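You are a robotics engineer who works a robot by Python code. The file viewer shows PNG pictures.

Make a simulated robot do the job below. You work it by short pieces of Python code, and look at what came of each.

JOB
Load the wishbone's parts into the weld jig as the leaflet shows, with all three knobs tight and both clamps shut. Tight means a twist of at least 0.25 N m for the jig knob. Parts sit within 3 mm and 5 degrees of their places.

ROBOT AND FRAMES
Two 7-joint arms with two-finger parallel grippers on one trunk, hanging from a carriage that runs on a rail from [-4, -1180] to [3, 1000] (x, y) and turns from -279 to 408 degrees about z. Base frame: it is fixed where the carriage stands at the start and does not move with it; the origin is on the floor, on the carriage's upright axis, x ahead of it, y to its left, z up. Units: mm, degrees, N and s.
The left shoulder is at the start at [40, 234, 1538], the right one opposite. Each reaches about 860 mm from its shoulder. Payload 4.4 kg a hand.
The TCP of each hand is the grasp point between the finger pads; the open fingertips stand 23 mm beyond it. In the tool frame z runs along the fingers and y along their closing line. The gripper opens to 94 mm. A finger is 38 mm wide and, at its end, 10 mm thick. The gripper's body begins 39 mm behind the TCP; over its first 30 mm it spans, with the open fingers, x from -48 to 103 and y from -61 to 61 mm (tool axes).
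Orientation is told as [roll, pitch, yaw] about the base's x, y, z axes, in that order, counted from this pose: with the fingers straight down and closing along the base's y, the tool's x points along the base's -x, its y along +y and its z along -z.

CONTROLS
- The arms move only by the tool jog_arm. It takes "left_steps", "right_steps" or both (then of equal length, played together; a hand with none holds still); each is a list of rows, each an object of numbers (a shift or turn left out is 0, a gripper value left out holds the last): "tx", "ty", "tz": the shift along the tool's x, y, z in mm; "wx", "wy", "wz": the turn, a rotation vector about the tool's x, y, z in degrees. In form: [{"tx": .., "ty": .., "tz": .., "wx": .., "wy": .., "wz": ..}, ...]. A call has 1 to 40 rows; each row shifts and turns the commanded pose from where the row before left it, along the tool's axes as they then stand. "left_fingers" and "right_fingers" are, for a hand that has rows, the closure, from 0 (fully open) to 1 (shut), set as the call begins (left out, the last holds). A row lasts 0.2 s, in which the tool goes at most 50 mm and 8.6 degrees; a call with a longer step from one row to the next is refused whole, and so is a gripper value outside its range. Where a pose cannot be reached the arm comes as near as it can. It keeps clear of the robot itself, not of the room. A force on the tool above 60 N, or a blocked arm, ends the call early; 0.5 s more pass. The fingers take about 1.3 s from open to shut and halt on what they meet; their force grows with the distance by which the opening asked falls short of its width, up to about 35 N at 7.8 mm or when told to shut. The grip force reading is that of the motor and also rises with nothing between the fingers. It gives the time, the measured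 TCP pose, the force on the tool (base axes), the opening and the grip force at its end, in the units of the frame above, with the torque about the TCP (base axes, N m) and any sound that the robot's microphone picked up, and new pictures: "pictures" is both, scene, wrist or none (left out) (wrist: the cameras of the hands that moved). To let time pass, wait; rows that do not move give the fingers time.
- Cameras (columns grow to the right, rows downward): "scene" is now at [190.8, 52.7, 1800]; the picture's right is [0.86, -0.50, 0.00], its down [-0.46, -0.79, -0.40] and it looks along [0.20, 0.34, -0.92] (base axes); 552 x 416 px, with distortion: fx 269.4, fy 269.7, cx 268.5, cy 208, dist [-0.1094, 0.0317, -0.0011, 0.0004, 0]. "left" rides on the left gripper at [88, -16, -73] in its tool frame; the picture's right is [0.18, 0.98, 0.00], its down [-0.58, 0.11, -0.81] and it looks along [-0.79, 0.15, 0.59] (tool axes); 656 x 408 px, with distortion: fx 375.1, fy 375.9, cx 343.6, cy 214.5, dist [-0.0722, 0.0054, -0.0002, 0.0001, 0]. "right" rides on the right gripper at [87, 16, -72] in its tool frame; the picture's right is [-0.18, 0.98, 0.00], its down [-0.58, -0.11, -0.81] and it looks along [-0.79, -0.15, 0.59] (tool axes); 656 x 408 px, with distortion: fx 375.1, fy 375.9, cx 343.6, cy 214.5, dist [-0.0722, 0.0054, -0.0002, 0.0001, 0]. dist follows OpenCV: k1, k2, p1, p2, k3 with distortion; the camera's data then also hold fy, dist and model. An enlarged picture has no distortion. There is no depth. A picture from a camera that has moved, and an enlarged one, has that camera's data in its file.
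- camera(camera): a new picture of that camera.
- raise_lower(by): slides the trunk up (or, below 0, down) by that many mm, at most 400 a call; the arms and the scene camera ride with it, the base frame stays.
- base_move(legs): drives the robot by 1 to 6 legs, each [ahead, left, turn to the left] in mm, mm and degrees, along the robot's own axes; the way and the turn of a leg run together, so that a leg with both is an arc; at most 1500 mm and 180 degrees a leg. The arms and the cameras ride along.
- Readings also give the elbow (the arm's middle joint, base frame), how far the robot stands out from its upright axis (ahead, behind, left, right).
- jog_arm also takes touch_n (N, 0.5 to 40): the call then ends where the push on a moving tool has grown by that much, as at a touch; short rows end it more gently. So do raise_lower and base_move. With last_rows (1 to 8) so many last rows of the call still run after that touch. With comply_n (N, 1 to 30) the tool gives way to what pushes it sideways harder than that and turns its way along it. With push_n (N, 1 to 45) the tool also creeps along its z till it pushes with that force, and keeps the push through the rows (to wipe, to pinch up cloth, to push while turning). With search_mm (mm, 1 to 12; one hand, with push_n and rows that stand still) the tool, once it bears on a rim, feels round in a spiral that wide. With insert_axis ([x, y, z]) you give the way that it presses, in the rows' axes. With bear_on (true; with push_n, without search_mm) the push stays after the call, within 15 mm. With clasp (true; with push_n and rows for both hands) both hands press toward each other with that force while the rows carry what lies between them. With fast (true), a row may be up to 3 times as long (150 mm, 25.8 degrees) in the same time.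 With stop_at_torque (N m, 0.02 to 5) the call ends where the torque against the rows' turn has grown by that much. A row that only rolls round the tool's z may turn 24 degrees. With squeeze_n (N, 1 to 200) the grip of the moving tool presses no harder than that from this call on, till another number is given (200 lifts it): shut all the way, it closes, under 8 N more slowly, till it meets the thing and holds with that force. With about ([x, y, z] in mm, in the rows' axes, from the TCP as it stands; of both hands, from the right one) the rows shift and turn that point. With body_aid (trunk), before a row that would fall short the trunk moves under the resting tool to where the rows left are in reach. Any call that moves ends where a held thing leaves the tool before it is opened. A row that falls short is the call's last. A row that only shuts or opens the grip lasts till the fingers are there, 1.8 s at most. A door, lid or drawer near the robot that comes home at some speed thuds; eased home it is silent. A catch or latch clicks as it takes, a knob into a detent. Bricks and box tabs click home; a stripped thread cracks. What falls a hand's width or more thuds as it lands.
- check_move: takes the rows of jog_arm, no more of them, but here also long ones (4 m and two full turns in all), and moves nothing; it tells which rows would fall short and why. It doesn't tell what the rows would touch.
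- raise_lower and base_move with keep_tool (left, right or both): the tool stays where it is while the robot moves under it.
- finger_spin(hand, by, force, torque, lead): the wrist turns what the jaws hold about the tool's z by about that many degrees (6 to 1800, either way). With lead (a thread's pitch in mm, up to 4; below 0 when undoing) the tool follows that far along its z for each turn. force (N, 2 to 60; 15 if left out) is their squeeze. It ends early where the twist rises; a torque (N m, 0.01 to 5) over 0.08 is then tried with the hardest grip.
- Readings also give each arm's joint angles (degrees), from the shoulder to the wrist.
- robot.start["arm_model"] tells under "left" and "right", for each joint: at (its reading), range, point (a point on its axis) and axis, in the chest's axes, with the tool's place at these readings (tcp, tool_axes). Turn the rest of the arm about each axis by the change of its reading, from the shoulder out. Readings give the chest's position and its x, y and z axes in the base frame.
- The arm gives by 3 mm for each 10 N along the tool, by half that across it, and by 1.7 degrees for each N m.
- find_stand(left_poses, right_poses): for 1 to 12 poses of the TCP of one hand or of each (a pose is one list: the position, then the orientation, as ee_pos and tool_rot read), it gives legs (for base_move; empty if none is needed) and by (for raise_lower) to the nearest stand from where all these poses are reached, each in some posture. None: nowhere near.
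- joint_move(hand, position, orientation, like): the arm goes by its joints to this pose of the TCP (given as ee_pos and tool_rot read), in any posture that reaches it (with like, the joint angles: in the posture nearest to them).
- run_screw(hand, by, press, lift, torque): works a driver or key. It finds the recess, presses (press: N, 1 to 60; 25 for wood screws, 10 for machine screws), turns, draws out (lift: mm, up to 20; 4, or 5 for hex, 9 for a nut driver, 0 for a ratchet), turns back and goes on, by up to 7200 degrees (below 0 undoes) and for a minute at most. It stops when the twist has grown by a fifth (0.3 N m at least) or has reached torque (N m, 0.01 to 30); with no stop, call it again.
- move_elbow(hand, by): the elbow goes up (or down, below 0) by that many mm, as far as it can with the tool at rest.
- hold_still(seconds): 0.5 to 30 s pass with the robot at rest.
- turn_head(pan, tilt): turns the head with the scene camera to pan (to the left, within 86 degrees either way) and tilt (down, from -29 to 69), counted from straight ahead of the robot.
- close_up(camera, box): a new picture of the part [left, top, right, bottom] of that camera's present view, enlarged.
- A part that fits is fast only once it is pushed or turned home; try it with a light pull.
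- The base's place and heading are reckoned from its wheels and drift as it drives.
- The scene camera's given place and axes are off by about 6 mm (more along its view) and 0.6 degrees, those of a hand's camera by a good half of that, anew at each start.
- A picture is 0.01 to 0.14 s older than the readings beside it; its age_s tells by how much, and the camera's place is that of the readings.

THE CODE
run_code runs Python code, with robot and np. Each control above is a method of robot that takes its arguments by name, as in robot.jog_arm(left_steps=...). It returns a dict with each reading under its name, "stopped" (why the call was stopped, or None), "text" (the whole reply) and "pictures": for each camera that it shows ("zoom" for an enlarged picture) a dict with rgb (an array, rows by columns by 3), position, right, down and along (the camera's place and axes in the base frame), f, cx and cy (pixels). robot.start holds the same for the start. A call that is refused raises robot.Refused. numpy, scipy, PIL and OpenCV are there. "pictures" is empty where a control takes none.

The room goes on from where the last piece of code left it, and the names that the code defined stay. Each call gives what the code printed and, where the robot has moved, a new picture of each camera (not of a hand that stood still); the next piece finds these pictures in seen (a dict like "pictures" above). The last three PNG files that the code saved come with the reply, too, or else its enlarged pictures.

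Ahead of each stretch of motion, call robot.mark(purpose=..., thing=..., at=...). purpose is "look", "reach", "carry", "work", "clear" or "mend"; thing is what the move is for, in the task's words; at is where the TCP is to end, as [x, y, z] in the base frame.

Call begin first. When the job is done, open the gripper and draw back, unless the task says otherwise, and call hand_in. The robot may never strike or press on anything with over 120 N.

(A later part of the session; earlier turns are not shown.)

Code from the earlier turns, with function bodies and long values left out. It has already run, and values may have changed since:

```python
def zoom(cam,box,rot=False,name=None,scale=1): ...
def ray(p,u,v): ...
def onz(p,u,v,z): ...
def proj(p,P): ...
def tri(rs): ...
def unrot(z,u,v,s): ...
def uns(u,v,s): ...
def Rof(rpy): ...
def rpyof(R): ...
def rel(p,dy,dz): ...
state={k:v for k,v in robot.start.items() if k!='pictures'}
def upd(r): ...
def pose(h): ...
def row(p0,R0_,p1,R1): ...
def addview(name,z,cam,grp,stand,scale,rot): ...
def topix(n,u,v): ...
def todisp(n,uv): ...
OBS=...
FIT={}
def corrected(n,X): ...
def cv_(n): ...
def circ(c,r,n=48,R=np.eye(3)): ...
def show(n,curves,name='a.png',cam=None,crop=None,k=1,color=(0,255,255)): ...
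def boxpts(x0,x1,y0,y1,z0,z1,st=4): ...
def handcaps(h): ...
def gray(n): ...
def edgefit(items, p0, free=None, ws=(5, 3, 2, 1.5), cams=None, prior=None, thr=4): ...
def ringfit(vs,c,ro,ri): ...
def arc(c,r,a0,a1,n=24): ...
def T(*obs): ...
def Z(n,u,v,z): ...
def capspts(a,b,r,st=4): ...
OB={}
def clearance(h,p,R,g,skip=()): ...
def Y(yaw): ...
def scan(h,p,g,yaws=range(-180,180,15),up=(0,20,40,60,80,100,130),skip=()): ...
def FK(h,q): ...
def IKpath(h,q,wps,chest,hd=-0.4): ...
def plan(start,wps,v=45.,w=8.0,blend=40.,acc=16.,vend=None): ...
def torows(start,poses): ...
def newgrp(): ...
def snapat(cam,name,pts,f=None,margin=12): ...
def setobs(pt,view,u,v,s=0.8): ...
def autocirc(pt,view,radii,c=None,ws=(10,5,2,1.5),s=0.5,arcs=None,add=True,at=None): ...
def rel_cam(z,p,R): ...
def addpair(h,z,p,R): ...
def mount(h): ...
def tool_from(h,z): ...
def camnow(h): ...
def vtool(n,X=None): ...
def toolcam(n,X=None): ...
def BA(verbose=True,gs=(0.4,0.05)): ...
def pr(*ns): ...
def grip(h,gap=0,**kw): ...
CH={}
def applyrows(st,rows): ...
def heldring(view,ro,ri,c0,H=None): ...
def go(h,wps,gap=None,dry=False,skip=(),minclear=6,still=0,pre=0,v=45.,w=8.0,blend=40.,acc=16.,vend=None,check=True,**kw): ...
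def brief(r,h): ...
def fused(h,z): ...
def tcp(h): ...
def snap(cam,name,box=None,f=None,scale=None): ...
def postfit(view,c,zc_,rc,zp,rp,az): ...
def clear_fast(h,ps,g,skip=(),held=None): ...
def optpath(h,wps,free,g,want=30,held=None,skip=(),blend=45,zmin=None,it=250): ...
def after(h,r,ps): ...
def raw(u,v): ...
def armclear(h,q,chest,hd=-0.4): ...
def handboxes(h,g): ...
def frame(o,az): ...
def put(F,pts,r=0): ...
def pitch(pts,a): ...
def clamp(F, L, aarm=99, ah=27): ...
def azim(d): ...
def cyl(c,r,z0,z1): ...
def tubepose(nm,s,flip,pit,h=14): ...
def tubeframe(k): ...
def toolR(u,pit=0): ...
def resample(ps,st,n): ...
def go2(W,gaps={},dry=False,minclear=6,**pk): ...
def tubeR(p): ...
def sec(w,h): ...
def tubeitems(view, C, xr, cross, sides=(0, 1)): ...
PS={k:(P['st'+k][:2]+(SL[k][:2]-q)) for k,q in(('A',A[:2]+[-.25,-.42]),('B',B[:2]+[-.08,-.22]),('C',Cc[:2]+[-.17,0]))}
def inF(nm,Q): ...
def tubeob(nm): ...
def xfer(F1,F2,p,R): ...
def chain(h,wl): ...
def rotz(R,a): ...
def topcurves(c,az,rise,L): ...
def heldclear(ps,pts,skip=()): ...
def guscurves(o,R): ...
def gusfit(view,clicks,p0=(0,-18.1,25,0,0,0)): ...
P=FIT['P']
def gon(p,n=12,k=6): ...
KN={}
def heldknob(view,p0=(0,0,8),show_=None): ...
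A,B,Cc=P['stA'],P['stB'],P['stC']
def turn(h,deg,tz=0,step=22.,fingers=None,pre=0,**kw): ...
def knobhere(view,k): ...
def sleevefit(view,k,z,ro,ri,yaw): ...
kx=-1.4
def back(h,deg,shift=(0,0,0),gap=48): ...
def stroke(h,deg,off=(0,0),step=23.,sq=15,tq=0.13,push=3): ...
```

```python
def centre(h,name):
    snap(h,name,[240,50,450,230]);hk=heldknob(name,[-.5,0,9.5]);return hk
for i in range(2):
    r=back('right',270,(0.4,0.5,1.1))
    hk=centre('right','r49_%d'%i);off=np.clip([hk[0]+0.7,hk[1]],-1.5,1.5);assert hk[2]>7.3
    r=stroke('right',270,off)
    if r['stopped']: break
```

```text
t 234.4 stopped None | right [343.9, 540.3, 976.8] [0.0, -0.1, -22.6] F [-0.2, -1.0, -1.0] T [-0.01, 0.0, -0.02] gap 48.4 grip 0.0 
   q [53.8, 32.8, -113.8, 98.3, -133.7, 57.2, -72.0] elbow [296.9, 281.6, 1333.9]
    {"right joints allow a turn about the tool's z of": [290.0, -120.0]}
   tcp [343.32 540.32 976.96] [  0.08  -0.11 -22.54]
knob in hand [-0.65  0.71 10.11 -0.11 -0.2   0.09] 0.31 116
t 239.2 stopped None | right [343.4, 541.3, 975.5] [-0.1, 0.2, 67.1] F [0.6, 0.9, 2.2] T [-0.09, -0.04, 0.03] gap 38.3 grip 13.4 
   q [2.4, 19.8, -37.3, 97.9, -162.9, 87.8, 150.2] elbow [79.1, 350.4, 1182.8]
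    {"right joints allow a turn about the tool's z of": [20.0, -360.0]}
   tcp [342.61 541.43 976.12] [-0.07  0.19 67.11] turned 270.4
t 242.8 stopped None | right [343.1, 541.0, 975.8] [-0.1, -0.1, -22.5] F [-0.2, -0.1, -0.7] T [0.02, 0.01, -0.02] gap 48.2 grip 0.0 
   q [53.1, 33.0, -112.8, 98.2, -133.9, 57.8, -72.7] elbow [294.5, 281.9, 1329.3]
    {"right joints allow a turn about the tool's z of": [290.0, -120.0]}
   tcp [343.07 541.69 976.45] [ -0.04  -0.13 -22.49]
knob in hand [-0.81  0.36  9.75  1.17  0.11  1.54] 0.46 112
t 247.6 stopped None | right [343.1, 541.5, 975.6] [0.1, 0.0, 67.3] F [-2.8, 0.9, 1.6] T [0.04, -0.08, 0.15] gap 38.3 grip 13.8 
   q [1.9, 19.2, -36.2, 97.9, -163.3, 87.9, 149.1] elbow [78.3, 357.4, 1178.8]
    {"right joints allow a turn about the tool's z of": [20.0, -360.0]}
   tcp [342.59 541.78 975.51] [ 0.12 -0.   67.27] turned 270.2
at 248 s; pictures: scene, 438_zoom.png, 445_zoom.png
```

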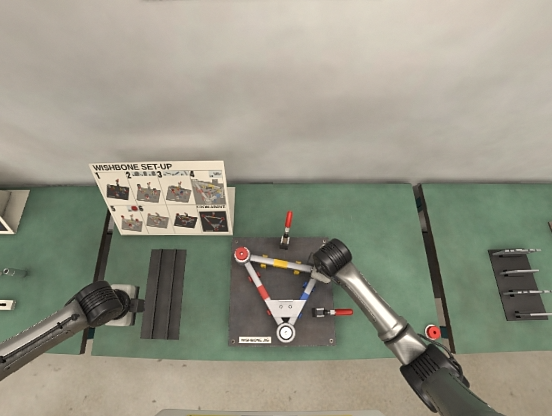

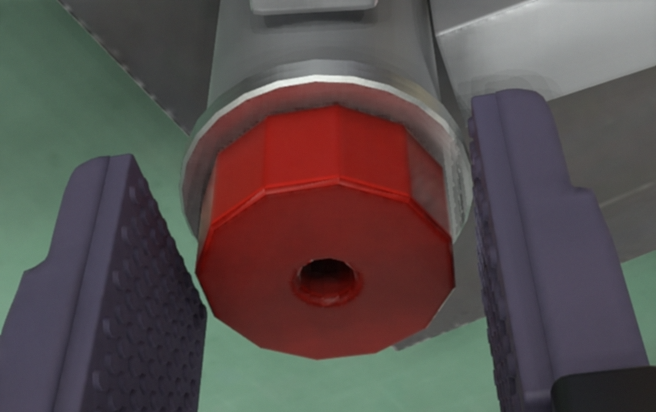

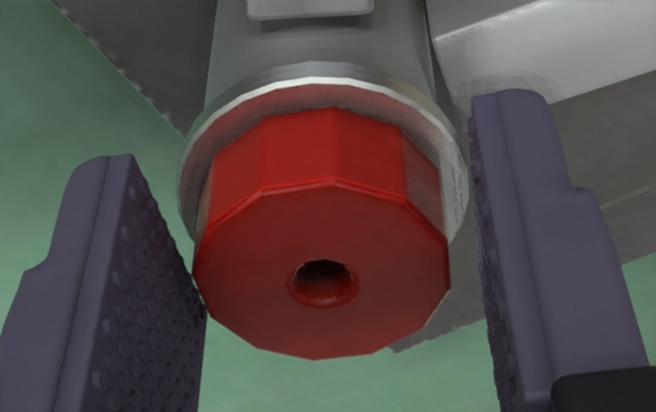

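```python
r=back('right',90,(-0.3,0.2,0.6))
r=upd(robot.jog_arm(right_steps=[{}]+[dict(wz=3.) for _ in range(30)],right_fingers=1.,squeeze_n=200,stop_at_torque=0.45));brief(r,'right');print(r['stopped'])
t=tcp('right');print(t[0].round(2),rpyof(t[1]).round(2))
snap('right','r50',[240,20,450,230],'a.png');
```

```text
t 249.5 stopped None | right [342.7, 541.8, 976.0] [-0.1, 0.1, 157.5] F [0.4, 0.7, 0.4] T [0.0, 0.01, -0.04] gap 48.4 grip 0.0 
   q [19.6, 32.6, -65.2, 98.3, -148.2, 78.2, 80.6] elbow [163.6, 285.7, 1232.0]
    {"right joints allow a turn about the tool's z of": [110.0, -300.0]}
   tcp [342.46 540.63 975.87] [ -0.11   0.1  157.53]
t 252.1 stopped stopped in row 5 (right hand): the torque grew by the amount asked; the commanded pose is now the measured one | right [341.6, 541.2, 977.1] [0.0, 0.2, 147.2] F [0.0, -2.7, -0.2] T [0.0, 0.11, -0.34] gap 38.1 grip 35.0 
   q [17.5, 31.6, -62.3, 98.2, -149.6, 79.5, 89.1] elbow [154.0, 289.0, 1222.6]
    {"right joints allow a turn about the tool's z of": [100.0, -310.0]}
stopped in row 5 (right hand): the torque grew by the amount asked; the commanded pose is now the measured one
[341.75 541.54 976.58] [ -0.01   0.18 147.2 ]
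at 252 s; pictures: scene, right, a.png
```

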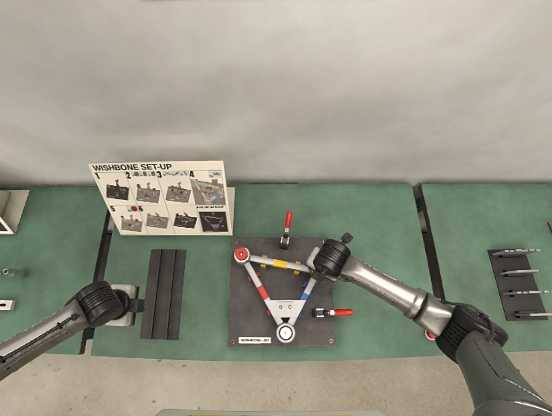

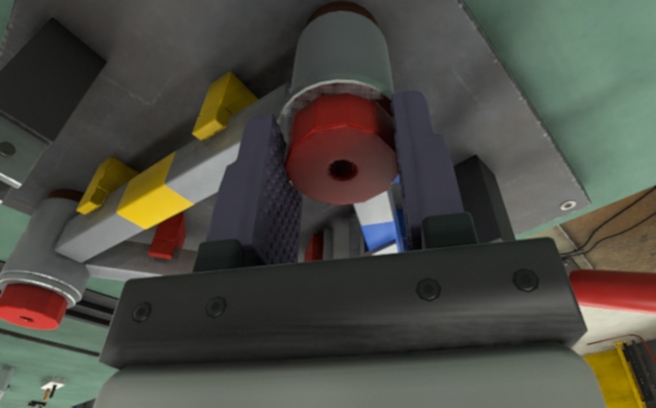

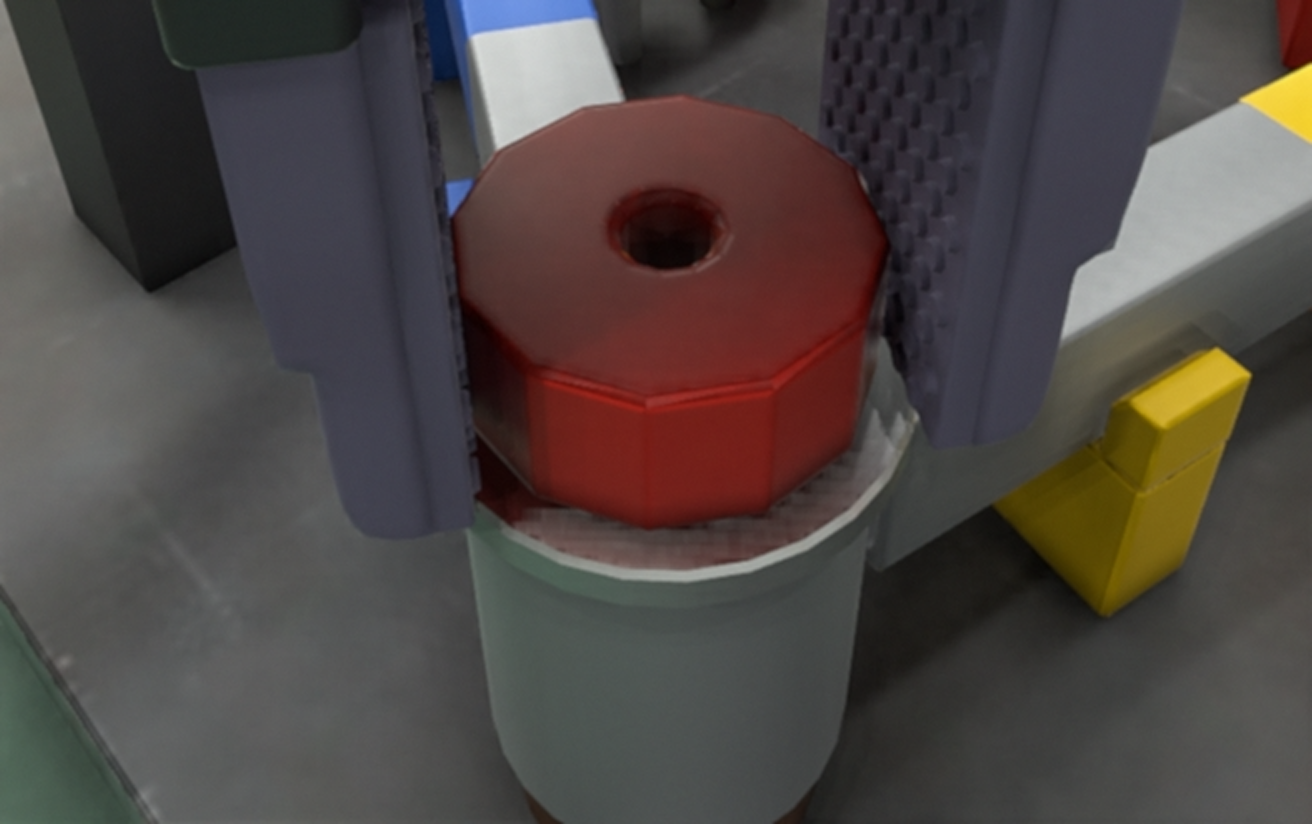

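```python
r=upd(robot.jog_arm(right_steps=[dict(wz=0.5)]*3+[{},{}]));brief(r,'right')
t=tcp('right');print(t[0].round(2),rpyof(t[1]).round(2))
print([robot.camera(camera='right').get('right_torque') for _ in range(2)])
```

```text
t 253.2 stopped None | right [341.5, 541.2, 977.1] [0.0, 0.2, 147.0] F [0.2, -4.2, -0.3] T [0.27, -0.14, 0.45] gap 38.1 grip 34.8 
   q [17.5, 31.5, -62.2, 98.2, -149.7, 79.5, 89.2] elbow [154.0, 289.0, 1222.6]
    {'left_mean force': [-0.21, 0.37, 0.32], 'right_mean force': [0.11, -2.93, 0.18], "right joints allow a turn about the tool's z of": [100.0, -310.0]}
[341.74 541.21 976.76] [  0.     0.19 147.02]
[None, None]
at 253 s; pictures: scene
```

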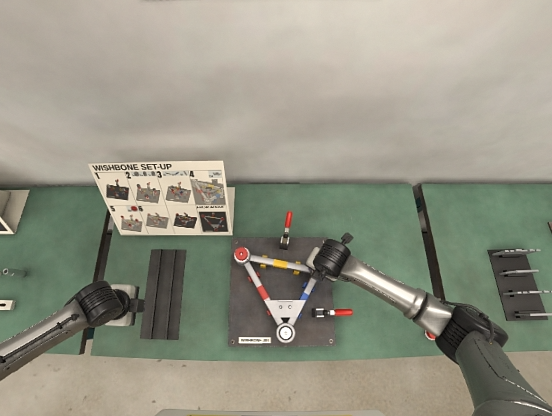

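```python
robot.mark(purpose='clear',thing='second knob',at=[342,541,977])
r=grip('right',60);CH['right']=tcp('right')
OB['kB']=cyl(B,24,945,967)
K3=np.r_[KN['k3'][:2]+[0,.2],890.6];y3=-51.7
c=CH['right'][0];R_=CH['right'][1]
wps=[(c+[0,0,50],R_),((290,370,1020),Y(-140)),(K3+[12,18,85],Y(y3-8)),(K3+[0,0,45],Y(y3))]
wps=optpath('right',wps,[1],60,want=30,blend=35,it=120)
yC=72;hC=np.r_[Cc[:2],987]
nxt=[(K3,Y(y3)),(K3+[0,0,70],Y(y3)),(np.array([120,470,1030.]),Y(10)),(hC+[-15,-40,30],Y(yC-8)),(hC,Y(yC))]+[(hC+[0,0,-20],Y(yC-a)) for a in(0,90,180,270,180,90,0)]
chain('right',wps+nxt)
```

```text
t 254.2 stopped None | right [342.5, 543.9, 976.6] [0.0, 0.2, 146.6] F [-0.2, 0.5, -0.3] T [-0.02, 0.0, -0.01] gap 59.9 grip 0.1 
   q [17.4, 31.4, -62.1, 98.2, -149.8, 79.6, 89.7] elbow [153.3, 289.7, 1223.3]
    {'left_mean force': [0.11, 0.01, -0.08], 'right_mean force': [0.01, -1.44, -0.19], "right joints allow a turn about the tool's z of": [100.0, -310.0]}
[[343.0, 543.0, 1026.0], [267.0, 378.0, 1009.0], [150.0, 181.0, 976.0], [138.0, 163.0, 936.0]]
[ 5. 17. 29. 35. 35. 34. 33. 32. 32. 31. 30. 29. 30. 32. 37. 42. 47. 42. 37. 34. 34. 36. 40. 45. 49. 52. 54. 58. 64. 71. 79. 88. 97. 98. 95. 93. 92. 92. 93.
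 96. 99. 95. 89. 84. 80. 78. 76. 75. 73. 72. 67. 57. 42. 31.]
right hand would fall short: row 7, 8 (row 7: joint 5 at its end (1 is at the shoulder); short by 55.0 mm and 11.0 degrees; another posture of the arm reaches the last pose; with body_aid the robot looks for a place from which the rows are in reach)
[ 343.  543. 1026.] [ -0.   0. 147.] [  19.   34.  -61.  107. -148.   87.   92.] [ 160.  276. 1234.] (125, 'c2arm')
[ 267.  378. 1009.] [   0.    0. -140.] [  22.   62.  -78.  113. -142.   61.   22.] [ 122.  146. 1350.] (145, 'c2h')
[150. 181. 976.] [  0.   0. -60.] [  23.   79.  -99.  100. -143.   24.  -64.] [  74.   99. 1445.] (206, 'k')
[138. 163. 936.] [  0.   0. -52.] [  22.   74. -102.   90. -144.   18.  -70.] [  82.  109. 1415.] (166, 'k')
[138. 163. 891.] [  0.   0. -52.] [  20.   67. -103.   80. -142.   14.  -70.] [  93.  127. 1375.] (121, 'k')
[138. 163. 961.] [  0.   0. -52.] [  23.   78. -102.   95. -143.   20.  -71.] [  76.  101. 1438.] (192, 'k')
[ 120.  470. 1030.] [ 0.  0. 10.] [  27.   55. -107.  130. -167.   72.  -95.] [ 139.  170. 1322.] (125, 'c2arm')
[ 142.  609. 1017.] [ 0.  0. 64.] [  39.   28. -117.  121. -157.   81. -133.] [ 246.  310. 1261.] (95, 'c2pad')
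[157. 649. 987.] [ 0.  0. 72.] [  40.   20. -118.  112. -153.   77. -140.] [ 260.  356. 1251.] (77, 'c2pad')
[157. 649. 967.] [ 0.  0. 72.] [  38.   20. -118.  108. -154.   74. -141.] [ 255.  360. 1245.] (60, 'c2pad')
[157. 649. 967.] [  0.   0. -18.] [  15.   25.  -90.  108. -165.   83.  -75.] [ 134.  331. 1198.] (62, 'c2pad')
[157. 649. 967.] [   0.    0. -108.] [  -8.   19.  -61.  108. -178.   87.  -10.] [   5.  364. 1177.] (75, 'c2pad')
[157. 649. 967.] [  0.   0. 162.] [ -28.    1.  -33.  108. -194.   84.   50.] [-111.  475. 1195.] (81, 'c2pad')
[157. 649. 967.] [   0.    0. -108.] [  -8.   19.  -61.  108. -178.   87.  -10.] [   5.  364. 1177.] (75, 'c2pad')
[157. 649. 967.] [  0.   0. -18.] [  15.   25.  -90.  108. -164.   83.  -74.] [ 135.  331. 1198.] (62, 'c2pad')
[157. 649. 967.] [ 0.  0. 72.] [  38.   20. -118.  108. -154.   74. -141.] [ 255.  360. 1246.] (60, 'c2pad')
at 254 s; pictures: scene, right
```

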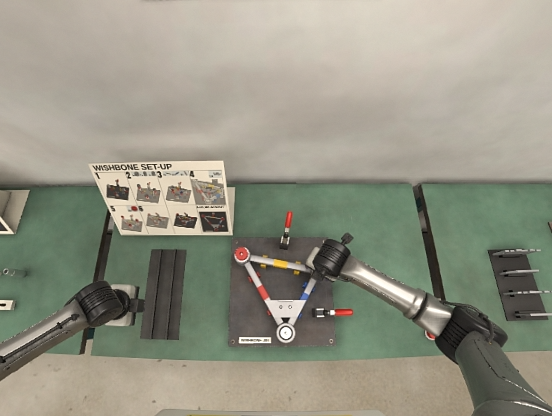

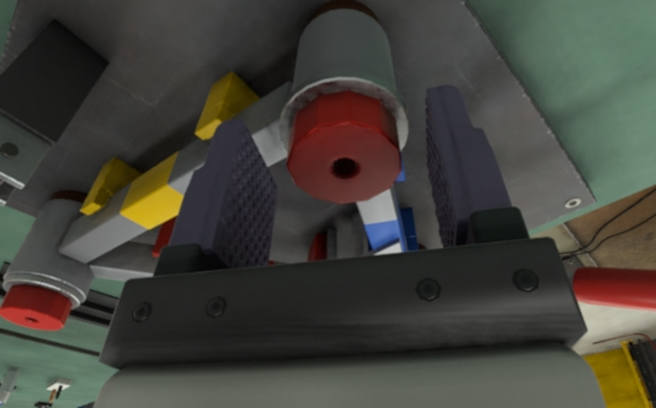

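```python
robot.mark(purpose='reach',thing='third knob',at=K3.round(0).tolist())
r=go('right',wps,vend=8,blend=35,acc=13,minclear=4)
snapat('right','r51',np.r_[circ(P['k3'],24),circ(P['k3']-[0,0,20],27)],margin=12)
p=knobhere('r51','k3');show('r51',gon(p),'a.png',k=.5)
```

```text
26 rows; clearance (5.0, 'kB') ; every row is in reach
t 259.9 stopped None | right [136.4, 162.8, 933.7] [0.1, 0.0, -51.8] F [0.3, 0.2, -0.3] T [0.0, 0.03, 0.0] gap 59.9 grip 0.0 
   q [21.3, 74.4, -101.3, 89.4, -143.1, 17.4, -71.1] elbow [81.2, 110.4, 1415.6]
    {"right joints allow a turn about the tool's z of": [350.0, -130.0]}
   tcp [135.83 162.92 934.34] [  0.1   -0.01 -51.79] minus cmd [-2.08  0.24 -1.26] [ 0.06 -0.08 -0.09]
k3 [136.98 164.95 881.8    5.67  19.2 ] 0.39 62
at 260 s; pictures: scene, right, a.png
```

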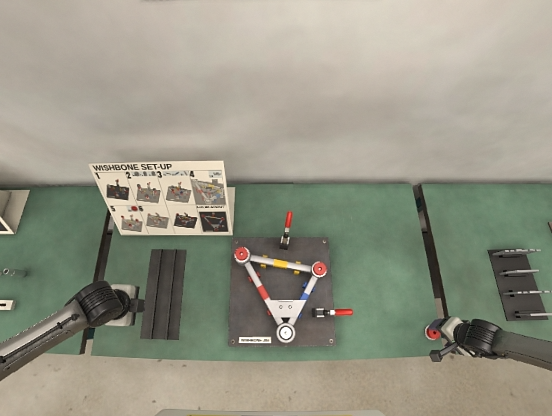

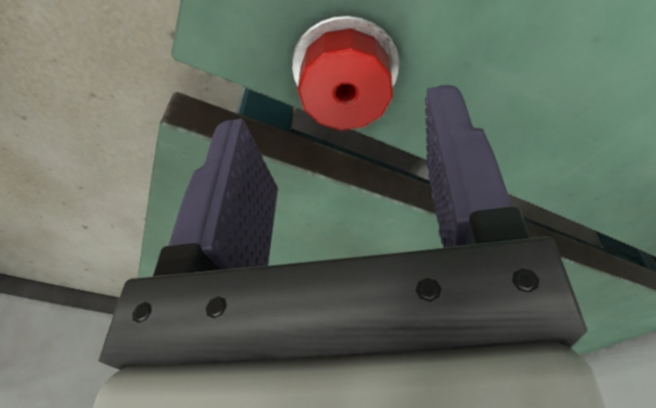

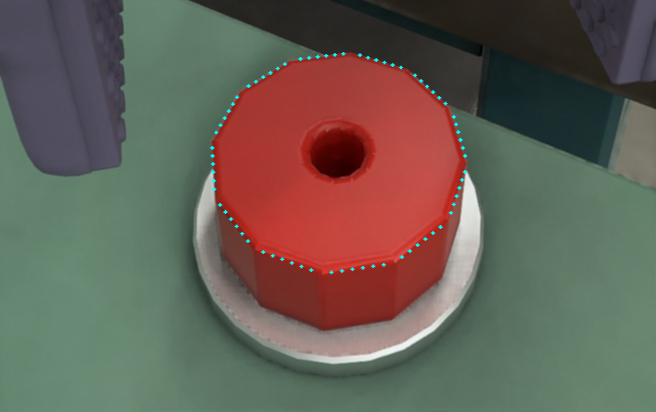

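```python
y3=-54;kp=np.array([137.6,164.0,881.8])
r=go('right',[(np.r_[kp[:2]+[.3,0],890.5],Y(y3))],v=20,acc=10,vend=6,check=False,skip=('k',))
r=grip('right')
snap('right','r52',[240,50,450,230]);t=tcp('right');e0=t[1].T@(kp-t[0]);print('expected',e0.round(2))
hk=heldknob('r52',[e0[0],0,e0[2]],'b.png');kx=(2*(hk[0]+0.5)+e0[0])/3;kz=(hk[2]-.7+e0[2])/2;print(kx,kz)
del OB['k'];yC=72
hov=np.r_[Cc[:2],Cc[2]+6+22+kz]-Y(yC)@[kx,0,0];c=CH['right'][0]
wps=[(c+[0,0,55],Y(y3)),((165,400,1030),Y(-5)),((160,570,1040),Y(45)),(hov+[0,-12,30],Y(yC-3)),(hov+[0,0,19],Y(yC)),(hov,Y(yC))]
ps=plan(CH['right'],wps,v=18,w=3.2,acc=18,blend=30);print(clear_fast('right',ps,39,held=[(-24,24,-24,24,8,31)]).round(0))
chain('right',[(np.array(p,float),R) for p,R in wps]+[(hov+[0,0,-17],Y(yC-a)) for a in(0,90,180,270,180,90,0)])
```

```text
5 rows; clearance (214.8, 'c2h') ; unchecked
t 261.2 stopped None | right [136.4, 163.3, 890.7] [0.1, 0.0, -53.9] F [0.1, 0.5, 0.6] T [-0.03, -0.03, 0.01] gap 59.9 grip 0.1 
   q [19.2, 67.5, -101.2, 79.7, -141.1, 14.0, -70.2] elbow [89.6, 129.7, 1372.1]
    {"right joints allow a turn about the tool's z of": [350.0, -130.0]}
   tcp [135.96 163.06 890.67] [  0.13   0.1  -53.91] minus cmd [-1.94 -0.94  0.17] [ 0.15 -0.04  0.09]
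t 262.1 stopped None | right [136.4, 163.4, 891.1] [0.2, 0.0, -53.9] F [0.0, -0.4, -0.3] T [-0.04, 0.0, 0.03] gap 38.1 grip 34.9 
   q [19.1, 67.6, -101.1, 79.8, -141.2, 14.0, -70.2] elbow [90.9, 128.6, 1375.5]
    {'left_mean force': [-0.08, -0.29, -0.03], 'right_mean force': [0.0, 0.04, 0.07], "right joints allow a turn about the tool's z of": [350.0, -130.0]}
expected [-0.31  1.76  9.27]
knob in hand [-1.98  0.08 10.17 -1.31  0.12 -0.16] 0.3 117
-1.0877183623612983 9.373005008876785
[214. 214. 211. 208. 202. 195. 188. 180. 166. 152. 140. 128. 117. 105.  93.  83.  69.  54.  42.  33.  25.  20.  20.  19.  17.  14.  12.  14.  18.  22.  17.
  12.  12.  11.  12.  19.  20.  21.  23.  25.  30.  38.  32.  18.   6.]
every row is in reach
[137. 164. 946.] [  0.   0. -54.] [  20.   76.  -99.   92. -143.   19.  -69.] [  77.  106. 1424.] (274, 'c2h')
[ 165.  400. 1030.] [ 0.  0. -5.] [  29.   66. -101.  127. -158.   61.  -91.] [ 123.  133. 1376.] (147, 'c2arm')
[ 160.  570. 1040.] [ 0.  0. 45.] [  37.   37. -111.  127. -156.   81. -121.] [ 223.  259. 1279.] (108, 'c2pad')
[ 157.  636. 1017.] [ 0.  0. 69.] [  40.   24. -116.  118. -153.   81. -137.] [ 260.  337. 1259.] (94, 'c2pad')
[ 157.  648. 1006.] [ 0.  0. 72.] [  40.   21. -117.  115. -153.   80. -140.] [ 263.  351. 1255.] (88, 'c2pad')
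[157. 648. 987.] [ 0.  0. 72.] [  39.   21. -117.  112. -153.   77. -141.] [ 258.  354. 1250.] (75, 'c2pad')
[157. 648. 970.] [ 0.  0. 72.] [  38.   20. -118.  109. -154.   75. -141.] [ 253.  357. 1245.] (64, 'c2pad')
[157. 648. 970.] [  0.   0. -18.] [  15.   25.  -89.  109. -165.   84.  -75.] [ 132.  329. 1198.] (65, 'c2pad')
[157. 648. 970.] [   0.    0. -108.] [  -9.   19.  -60.  109. -178.   87.  -10.] [   3.  364. 1178.] (78, 'c2pad')
[157. 648. 970.] [  0.   0. 162.] [ -29.    1.  -33.  109. -195.   84.   49.] [-113.  476. 1197.] (84, 'c2pad')
[157. 648. 970.] [   0.    0. -108.] [  -9.   19.  -60.  109. -178.   87.  -10.] [   3.  364. 1178.] (78, 'c2pad')
[157. 648. 970.] [  0.   0. -18.] [  15.   25.  -89.  109. -165.   84.  -75.] [ 133.  329. 1199.] (65, 'c2pad')
[157. 648. 970.] [ 0.  0. 72.] [  38.   20. -118.  109. -154.   75. -141.] [ 254.  357. 1246.] (64, 'c2pad')
at 262 s; pictures: scene, right, b.png
```

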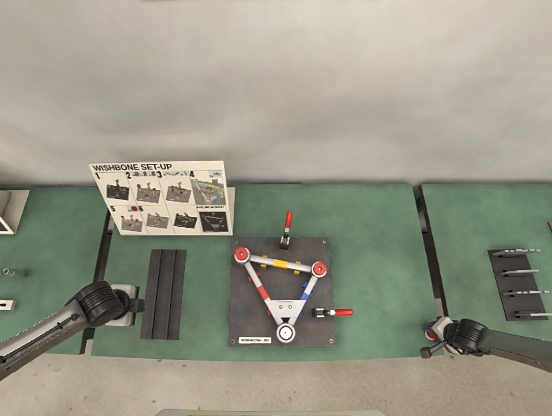

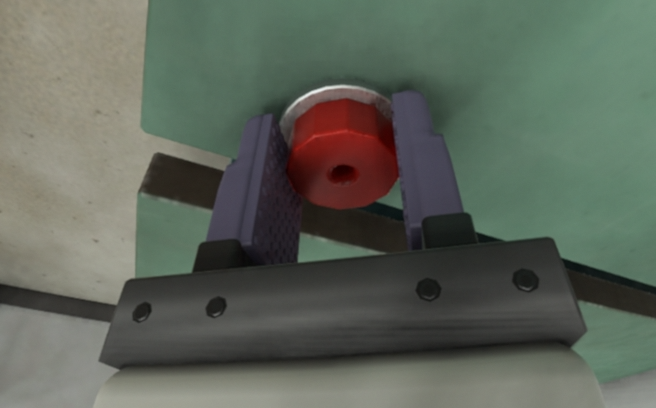

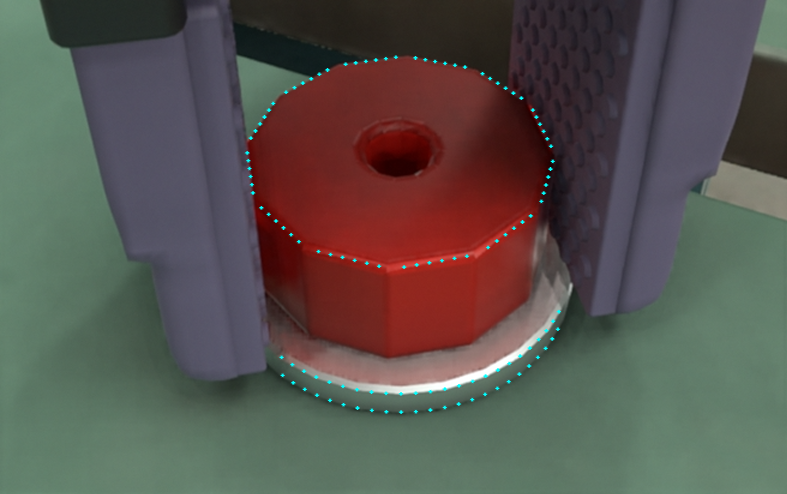

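```python
kx=-1.4;hov=np.r_[Cc[:2],Cc[2]+6+22+kz]-Y(yC)@[kx,0,0]
wps=[(c+[0,0,55],Y(y3)),((153,400,1045),Y(-5)),((152,570,1056),Y(45)),(hov+[-2,-8,34],Y(yC-2)),(hov+[0,0,19],Y(yC)),(hov,Y(yC))]
ps=plan(CH['right'],wps,v=18,w=3.2,acc=18,blend=30);cl=clear_fast('right',ps,39,held=[(-24,24,-24,24,8,31)]);print(cl.round(0));assert cl[:-2].min()>18
robot.mark(purpose='carry',thing='third knob',at=[157,648,972])
r=go('right',wps,v=42,acc=12,vend=5,blend=30)
snap('right','r53',[240,0,450,230]);d,cs=sleevefit('r53','C',936,28,21.1,yC);show('r53',cs,'a.png',k=.6)
t=vtool('r53');print('knob axis',(t[0]+t[1]@[kx,0,30]).round(2),'stud',(Cc[:2]+d).round(2),'cmd',CH['right'][0].round(2))
```

```text
[214. 214. 212. 208. 203. 196. 190. 180. 167. 154. 143. 132. 122. 111. 100.  86.  72.  60.  51.  42.  37.  35.  35.  34.  32.  29.  28.  31.  34.  28.  23.
  21.  20.  19.  21.  28.  33.  33.  33.  33.  36.  43.  34.  18.   6.]
24 rows; clearance (20.8, 'c2arm') ; every row is in reach
t 267.3 stopped None | right [157.8, 649.2, 986.9] [0.3, 0.2, 72.1] F [0.8, -1.0, -1.2] T [0.02, 0.0, 0.01] gap 38.1 grip 34.3 
   q [39.8, 20.5, -117.5, 111.5, -152.6, 76.5, -140.4] elbow [258.5, 356.3, 1250.5]
    {"right joints allow a turn about the tool's z of": [330.0, -60.0]}
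   tcp [157.67 648.55 986.51] [ 0.23  0.18 72.03] minus cmd [ 0.91  0.4  -0.72] [-0.1   0.28  0.03]
sleeve seen at [157.97 650.22] model [157.67 649.43 936.  ] 0.43 26
knob axis [157.96 649.83 956.5 ] stud [157.5  650.28] cmd [157.36 648.41 986.76]
at 267 s; pictures: scene, right, a.png
```

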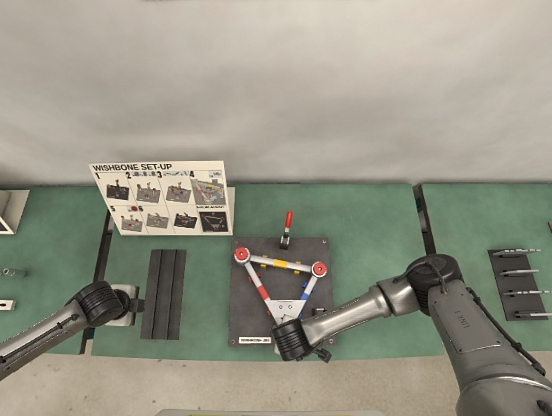

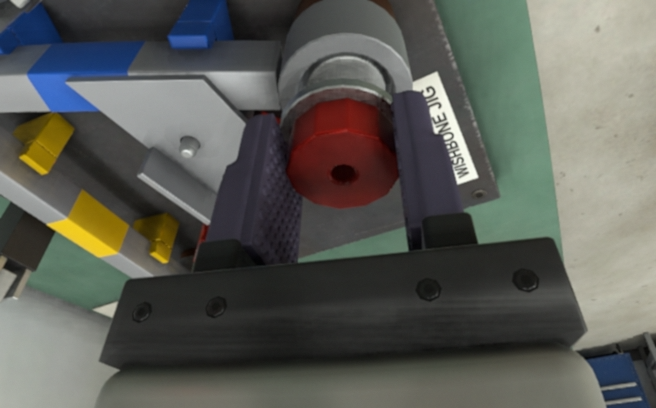

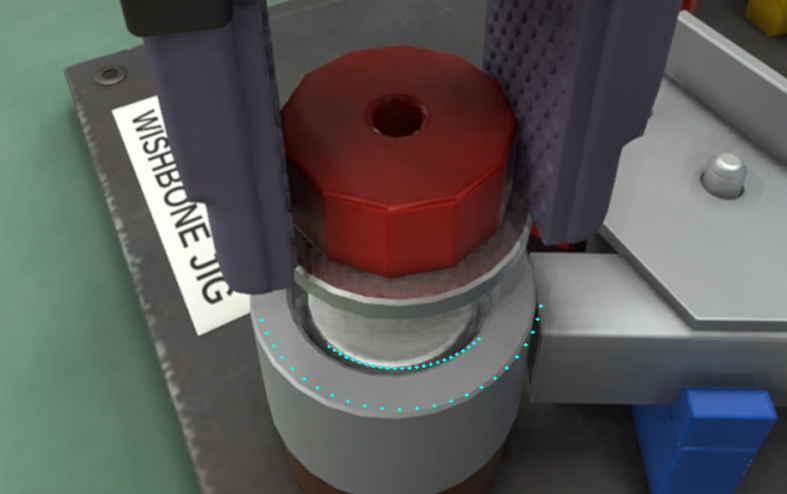

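```python
snapat('right','r53a',[P['pinR']],margin=40);snapat('right','r53b',[P['bNL']],margin=40)
autocirc('bNL','r53b',[5.85],ws=(12,6,3),s=1.5)
setobs('pinR','r53',729/.6,158/.6,1.2)
BA(verbose=False,gs=(0.8,0.1));P=FIT['P'];Cc=P['stC'];t=vtool('r53')
d,cs=sleevefit('r53','C',936,28,21.1,yC)
print('tcp',t[0].round(2),'knob axis',(t[0]+t[1]@[kx,0,30]).round(2),'stud',Cc.round(2))
show('r53',[circ([*PS['C'],935.2],28),circ([*PS['C'],936],21.1),circ(Cc-[0,0,17.3],16.6),circ(P['pinR'],2.4,16)],'a.png')
```

```text
bNL r53b shift [-0.14 -0.34 -0.46] r [4.54] res 0.48 33
sleeve seen at [156.57 649.5 ] model [157.67 649.43 936.  ] 0.39 38
tcp [157.82 648.06 987.29] knob axis [158.11 649.36 957.28] stud [157.2  649.62 949.99]
at 267 s; pictures: a.png
```

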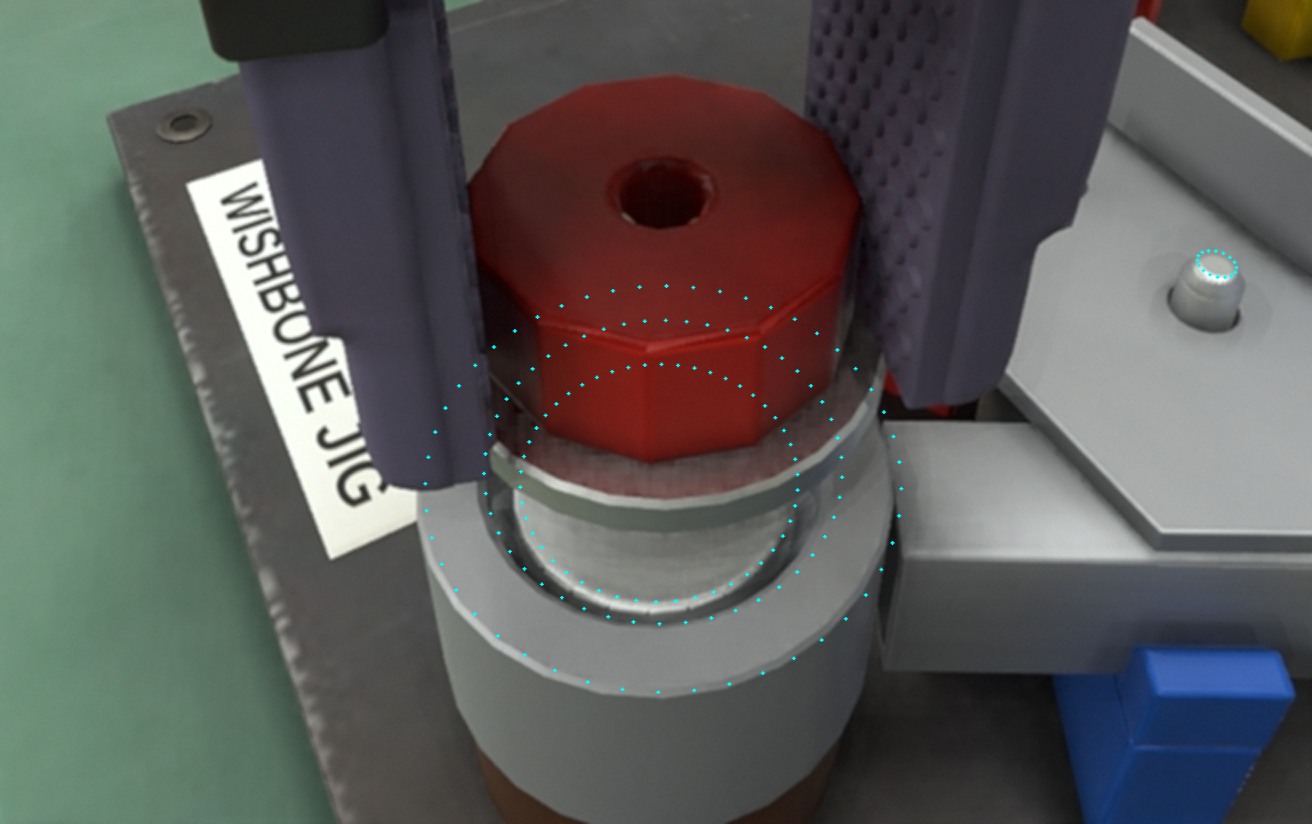

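```python
del OBS['bNL'][-1]
c=CH['right'][0]+[-1.45,0.4,0];R_=CH['right'][1]
r=go('right',[(c+[0,0,-1.5],R_),((c[0],c[1],966),R_)],v=2.5,acc=2,blend=.5,touch_n=7,check=False,minclear=3)
z0=tcp('right')[0][2];assert r['stopped'] and 969<z0<974
robot.mark(purpose='work',thing='third knob',at=[157,649,967])
print('sweep clearance',min(clearance('right',np.r_[Cc[:2],967],Y(y),48,skip=('slC_','tblu','tred','gus')) for y in range(yC-262,yC+1,4)))
r=turn('right',262,push_n=4,stop_at_torque=0.2,about=[kx,0,0])
print('arm clearance',armclear('right',state['right_joint angles'],np.array(state['chest position'])))
```

```text
10 rows; clearance (6.9, 'slC_') ; unchecked
t 269.9 stopped stopped in row 10 (right hand): the force on the tool changed by as much as was asked; the commanded pose now  | right [155.5, 647.3, 970.8] [0.3, 0.2, 72.1] F [2.3, -0.1, 0.0] T [0.01, -0.01, -0.04] gap 38.1 grip 34.6 
   q [38.9, 20.0, -118.2, 108.7, -153.4, 74.4, -140.7] elbow [255.9, 358.2, 1248.8]
    {"right joints allow a turn about the tool's z of": [330.0, -60.0]}
   tcp [155.84 647.59 970.75] [ 0.2   0.16 72.01] minus cmd [-0.07 -1.21 -0.01] [-0.05  0.13  0.  ]
sweep clearance (31.3, 'crblu')
t 273.1 stopped None | right [158.5, 650.1, 969.7] [0.2, 0.2, 169.8] F [1.7, -1.0, 0.1] T [0.02, -0.01, 0.01] gap 38.1 grip 35.1 
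   q [14.1, 25.1, -87.9, 108.3, -165.0, 84.0, 96.2] elbow [128.3, 331.1, 1197.5]
    {"right joints allow a turn about the tool's z of": [70.0, -320.0]}
   tcp [158.54 649.27 970.26] [  0.18   0.21 169.8 ]
arm clearance (61, 'c2pad')
at 273 s; pictures: scene, right
```

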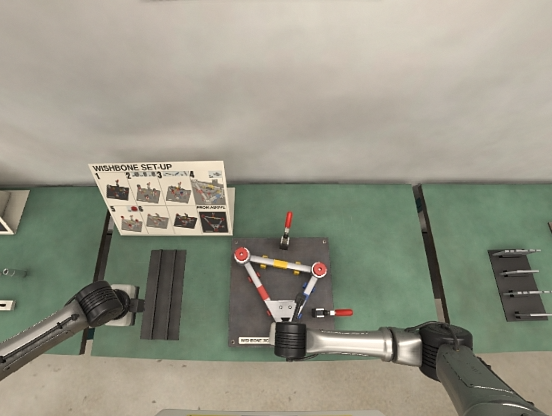

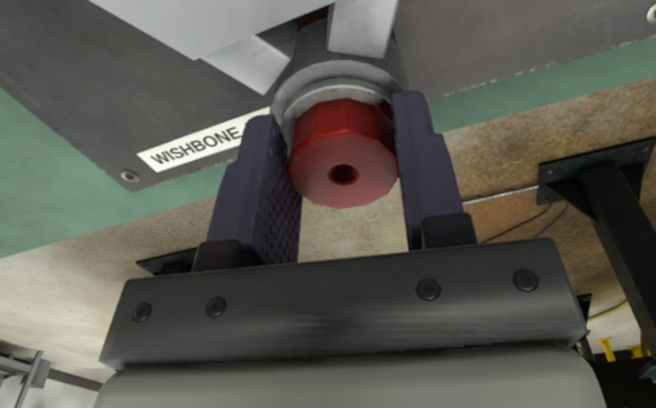

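```python
import inspect
print(tcp('right'))
print(CH['right'])
print(state.keys())
```

```text
(array([158.54166602, 649.27481031, 970.25714064]), array([[ 0.9841934 , -0.17707149,  0.00300468],
       [-0.1770601 , -0.98419304, -0.00371179],
       [ 0.00361443,  0.00312111, -0.9999886 ]]))
(array([155.90631145, 648.80878743, 970.76018101]), array([[-0.30883305, -0.95111439, -0.00188823],
       [-0.9511155 ,  0.30883472, -0.00065739],
       [ 0.00120841,  0.0015929 , -0.999998  ]]))
dict_keys(['stopped', 'text', 't', 'left_ee_pos', 'left_tool_rot', 'left_contact_force', 'left_torque', 'left_finger_gap', 'left_grasp_force', 'left_joint angles', 'left_elbow', 'right_ee_pos', 'right_tool_rot', 'right_contact_force', 'right_torque', 'right_finger_gap', 'right_grasp_force', 'right_joint angles', 'right_elbow', 'trunk travel left (down, up)', 'robot x, y, heading', 'stands out', 'chest position', 'chest axes', 'head pan, tilt', 'arm_model', "right joints allow a turn about the tool's z of", 'left_mean force', 'right_mean force', 'stopped in row 9 (right hand)', 'stopped in row 8 (right hand)', 'stopped in row 10 (right hand)', 'stopped in row 7 (right hand)', "left joints allow a turn about the tool's z of", 'stopped in row 9 (left hand)', 'stopped in row 8 (left hand)', 'fingers rolled', 'strokes', 'stopped in row 6 (right hand)', 'the right tool went since the first touch', 'stopped in row 1 (right hand)', 'stopped in row 5 (right hand)'])
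at 273 s; pictures: none, as the robot has not moved
```

```python
robot.mark(purpose='work',thing='jig knob',at=[157.3,649.4,968.5])
r=back('right',270,(-1.2,0.1,0.6))
hk=centre('right','kc2')
print(hk)
assert hk[2]>7.3 and np.abs(hk[:2]).max()<3
off=np.clip([hk[0]+0.7,hk[1]],-1.5,1.5)
r=stroke('right',270,off)
```

```text
t 276.8 stopped None | right [155.4, 649.8, 971.2] [0.0, 0.2, 80.2] F [-0.7, 0.9, -0.3] T [0.02, 0.02, 0.0] gap 48.2 grip 0.0 
   q [50.0, 11.9, -132.9, 108.3, -149.1, 67.2, -134.6] elbow [311.7, 406.6, 1282.9]
    {"right joints allow a turn about the tool's z of": [340.0, -50.0]}
   tcp [154.88 649.4  970.58] [-0.03  0.18 80.24]
knob in hand [-0.45 -1.34 10.02 -1.2   0.01  0.09] 0.36 115
[-0.45152251 -1.33591002 10.02246076 -1.20001187  0.01454375  0.08542539]
t 281.8 stopped None | right [157.2, 649.8, 968.4] [-0.2, 0.0, 169.9] F [0.3, 1.7, 3.8] T [-0.15, 0.07, 0.02] gap 38.6 grip 13.6 
   q [13.9, 25.2, -87.8, 108.1, -165.0, 83.5, 95.9] elbow [127.7, 332.5, 1197.7]
    {"right joints allow a turn about the tool's z of": [70.0, -320.0]}
   tcp [156.5  649.11 968.84] [ -0.18  -0.08 169.93] turned 270.3
at 282 s; pictures: scene, 498_zoom.png
```

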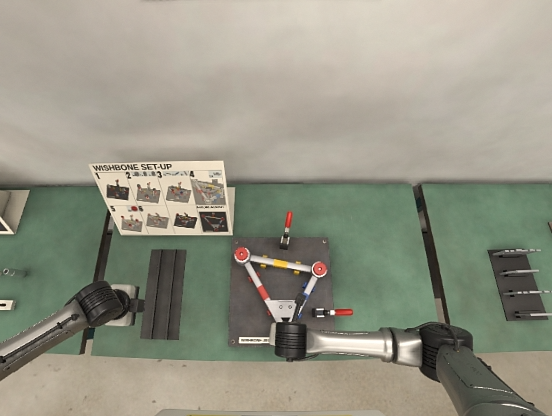

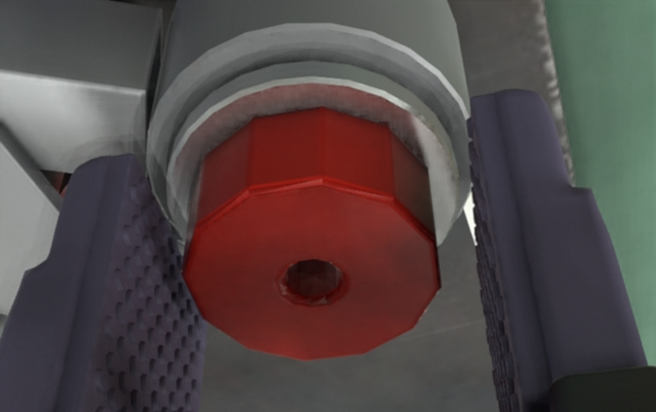

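```python
r=back('right',270,(0.6,0.2,1.1))
hk=centre('right','kc3')
assert hk[2]>7.3 and np.abs(hk[:2]).max()<3
off=np.clip([hk[0]+0.7,hk[1]],-1.5,1.5)
r=stroke('right',270,off)
```

```text
t 285.5 stopped None | right [157.6, 650.0, 968.4] [0.0, -0.1, 80.0] F [-1.5, 0.3, -0.1] T [0.03, -0.03, 0.0] gap 48.3 grip 0.2 
   q [51.2, 11.0, -134.4, 108.2, -148.7, 65.8, -133.0] elbow [315.4, 410.2, 1289.9]
    {"right joints allow a turn about the tool's z of": [340.0, -50.0]}
   tcp [157.35 650.01 968.1 ] [ 0.05 -0.09 80.05]
knob in hand [-0.24  0.46  9.76 -2.12  0.17  0.24] 0.43 117
t 290.4 stopped None | right [156.5, 649.3, 969.1] [0.0, -0.1, 169.6] F [-2.2, 0.1, 3.7] T [0.21, -0.04, 0.05] gap 38.5 grip 13.6 
   q [13.9, 25.2, -87.8, 108.1, -165.0, 83.6, 96.2] elbow [124.8, 332.8, 1196.6]
    {"right joints allow a turn about the tool's z of": [70.0, -320.0]}
   tcp [156.74 649.34 968.83] [ -0.05  -0.09 169.6 ] turned 270.5
at 290 s; pictures: scene, 506_zoom.png
```

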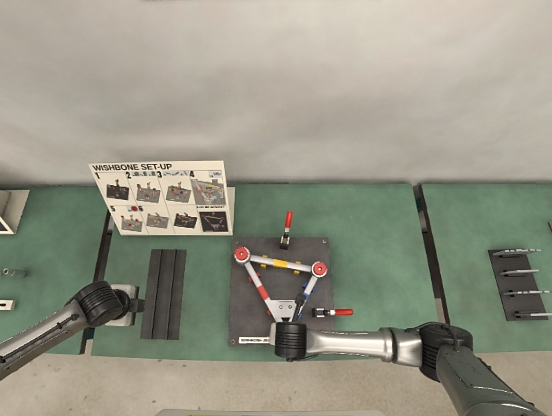

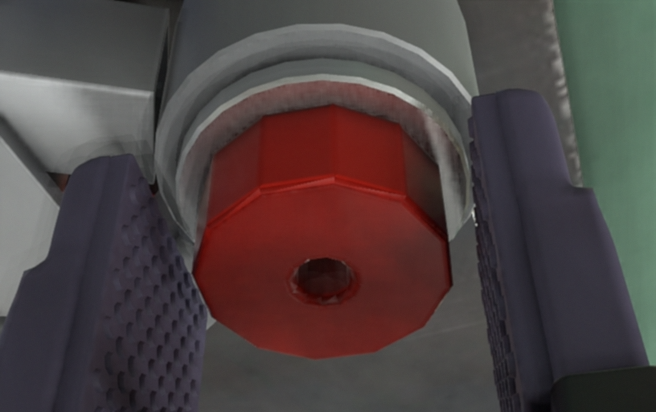

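```python
r=back('right',270,(0.4,0.2,0.3))
hk=centre('right','kc4')
assert hk[2]>7.3 and np.abs(hk[:2]).max()<3
off=np.clip([hk[0]+0.7,hk[1]],-1.5,1.5)
r=stroke('right',270,off)
```

```text
t 294.1 stopped None | right [157.5, 650.6, 968.4] [0.3, 0.0, 79.8] F [0.6, 0.3, 0.8] T [-0.01, 0.02, -0.01] gap 48.3 grip 0.2 
   q [49.8, 12.2, -132.5, 107.8, -149.0, 66.5, -135.0] elbow [309.6, 402.3, 1284.2]
    {"right joints allow a turn about the tool's z of": [340.0, -50.0]}
   tcp [157.22 650.35 968.68] [ 0.26 -0.01 79.78]
knob in hand [-2.53 -0.31 12.82 -2.1  -0.8  -1.11] 0.49 101
t 298.8 stopped None | right [157.6, 649.4, 966.5] [0.2, -0.4, 170.4] F [-4.7, -3.9, 4.7] T [0.06, 0.11, 0.03] gap 38.4 grip 13.6 
   q [13.7, 24.9, -87.4, 107.4, -164.7, 83.5, 95.0] elbow [124.5, 332.1, 1196.0]
    {"right joints allow a turn about the tool's z of": [70.0, -320.0]}
   tcp [157.39 649.75 967.4 ] [  0.18  -0.42 170.35] turned 269.4
at 299 s; pictures: scene, 514_zoom.png
```

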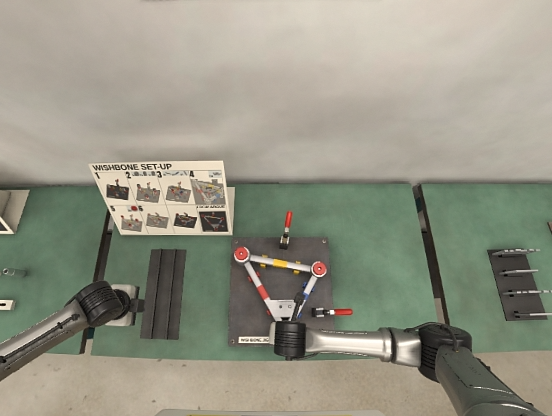

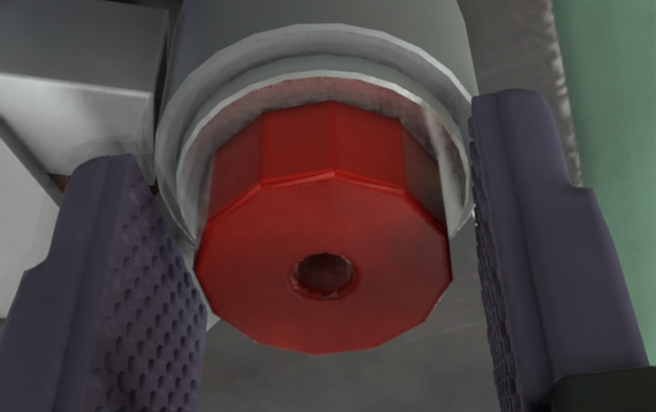

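```python
r=back('right',120,(0.0,-0.3,0.6))
hk=centre('right','kc5')
print(tcp('right')[0]+tcp('right')[1]@hk[:3])
```

```text
t 301.1 stopped None | right [159.8, 649.8, 967.7] [0.0, -0.1, -69.6] F [-0.5, -0.1, -0.6] T [0.04, 0.02, 0.01] gap 48.3 grip 0.2 
   q [44.7, 16.0, -125.8, 107.3, -151.0, 70.1, 7.7] elbow [286.4, 382.7, 1266.4]
    {"right joints allow a turn about the tool's z of": [190.0, -200.0]}
   tcp [159.73 649.57 967.66] [  0.02  -0.1  -69.64]
knob in hand [-0.82 -2.19 10.15  0.98  0.96  0.87] 0.31 88
[157.97713013 648.03116957 957.50467592]
at 301 s; pictures: scene, right, 522_zoom.png
```

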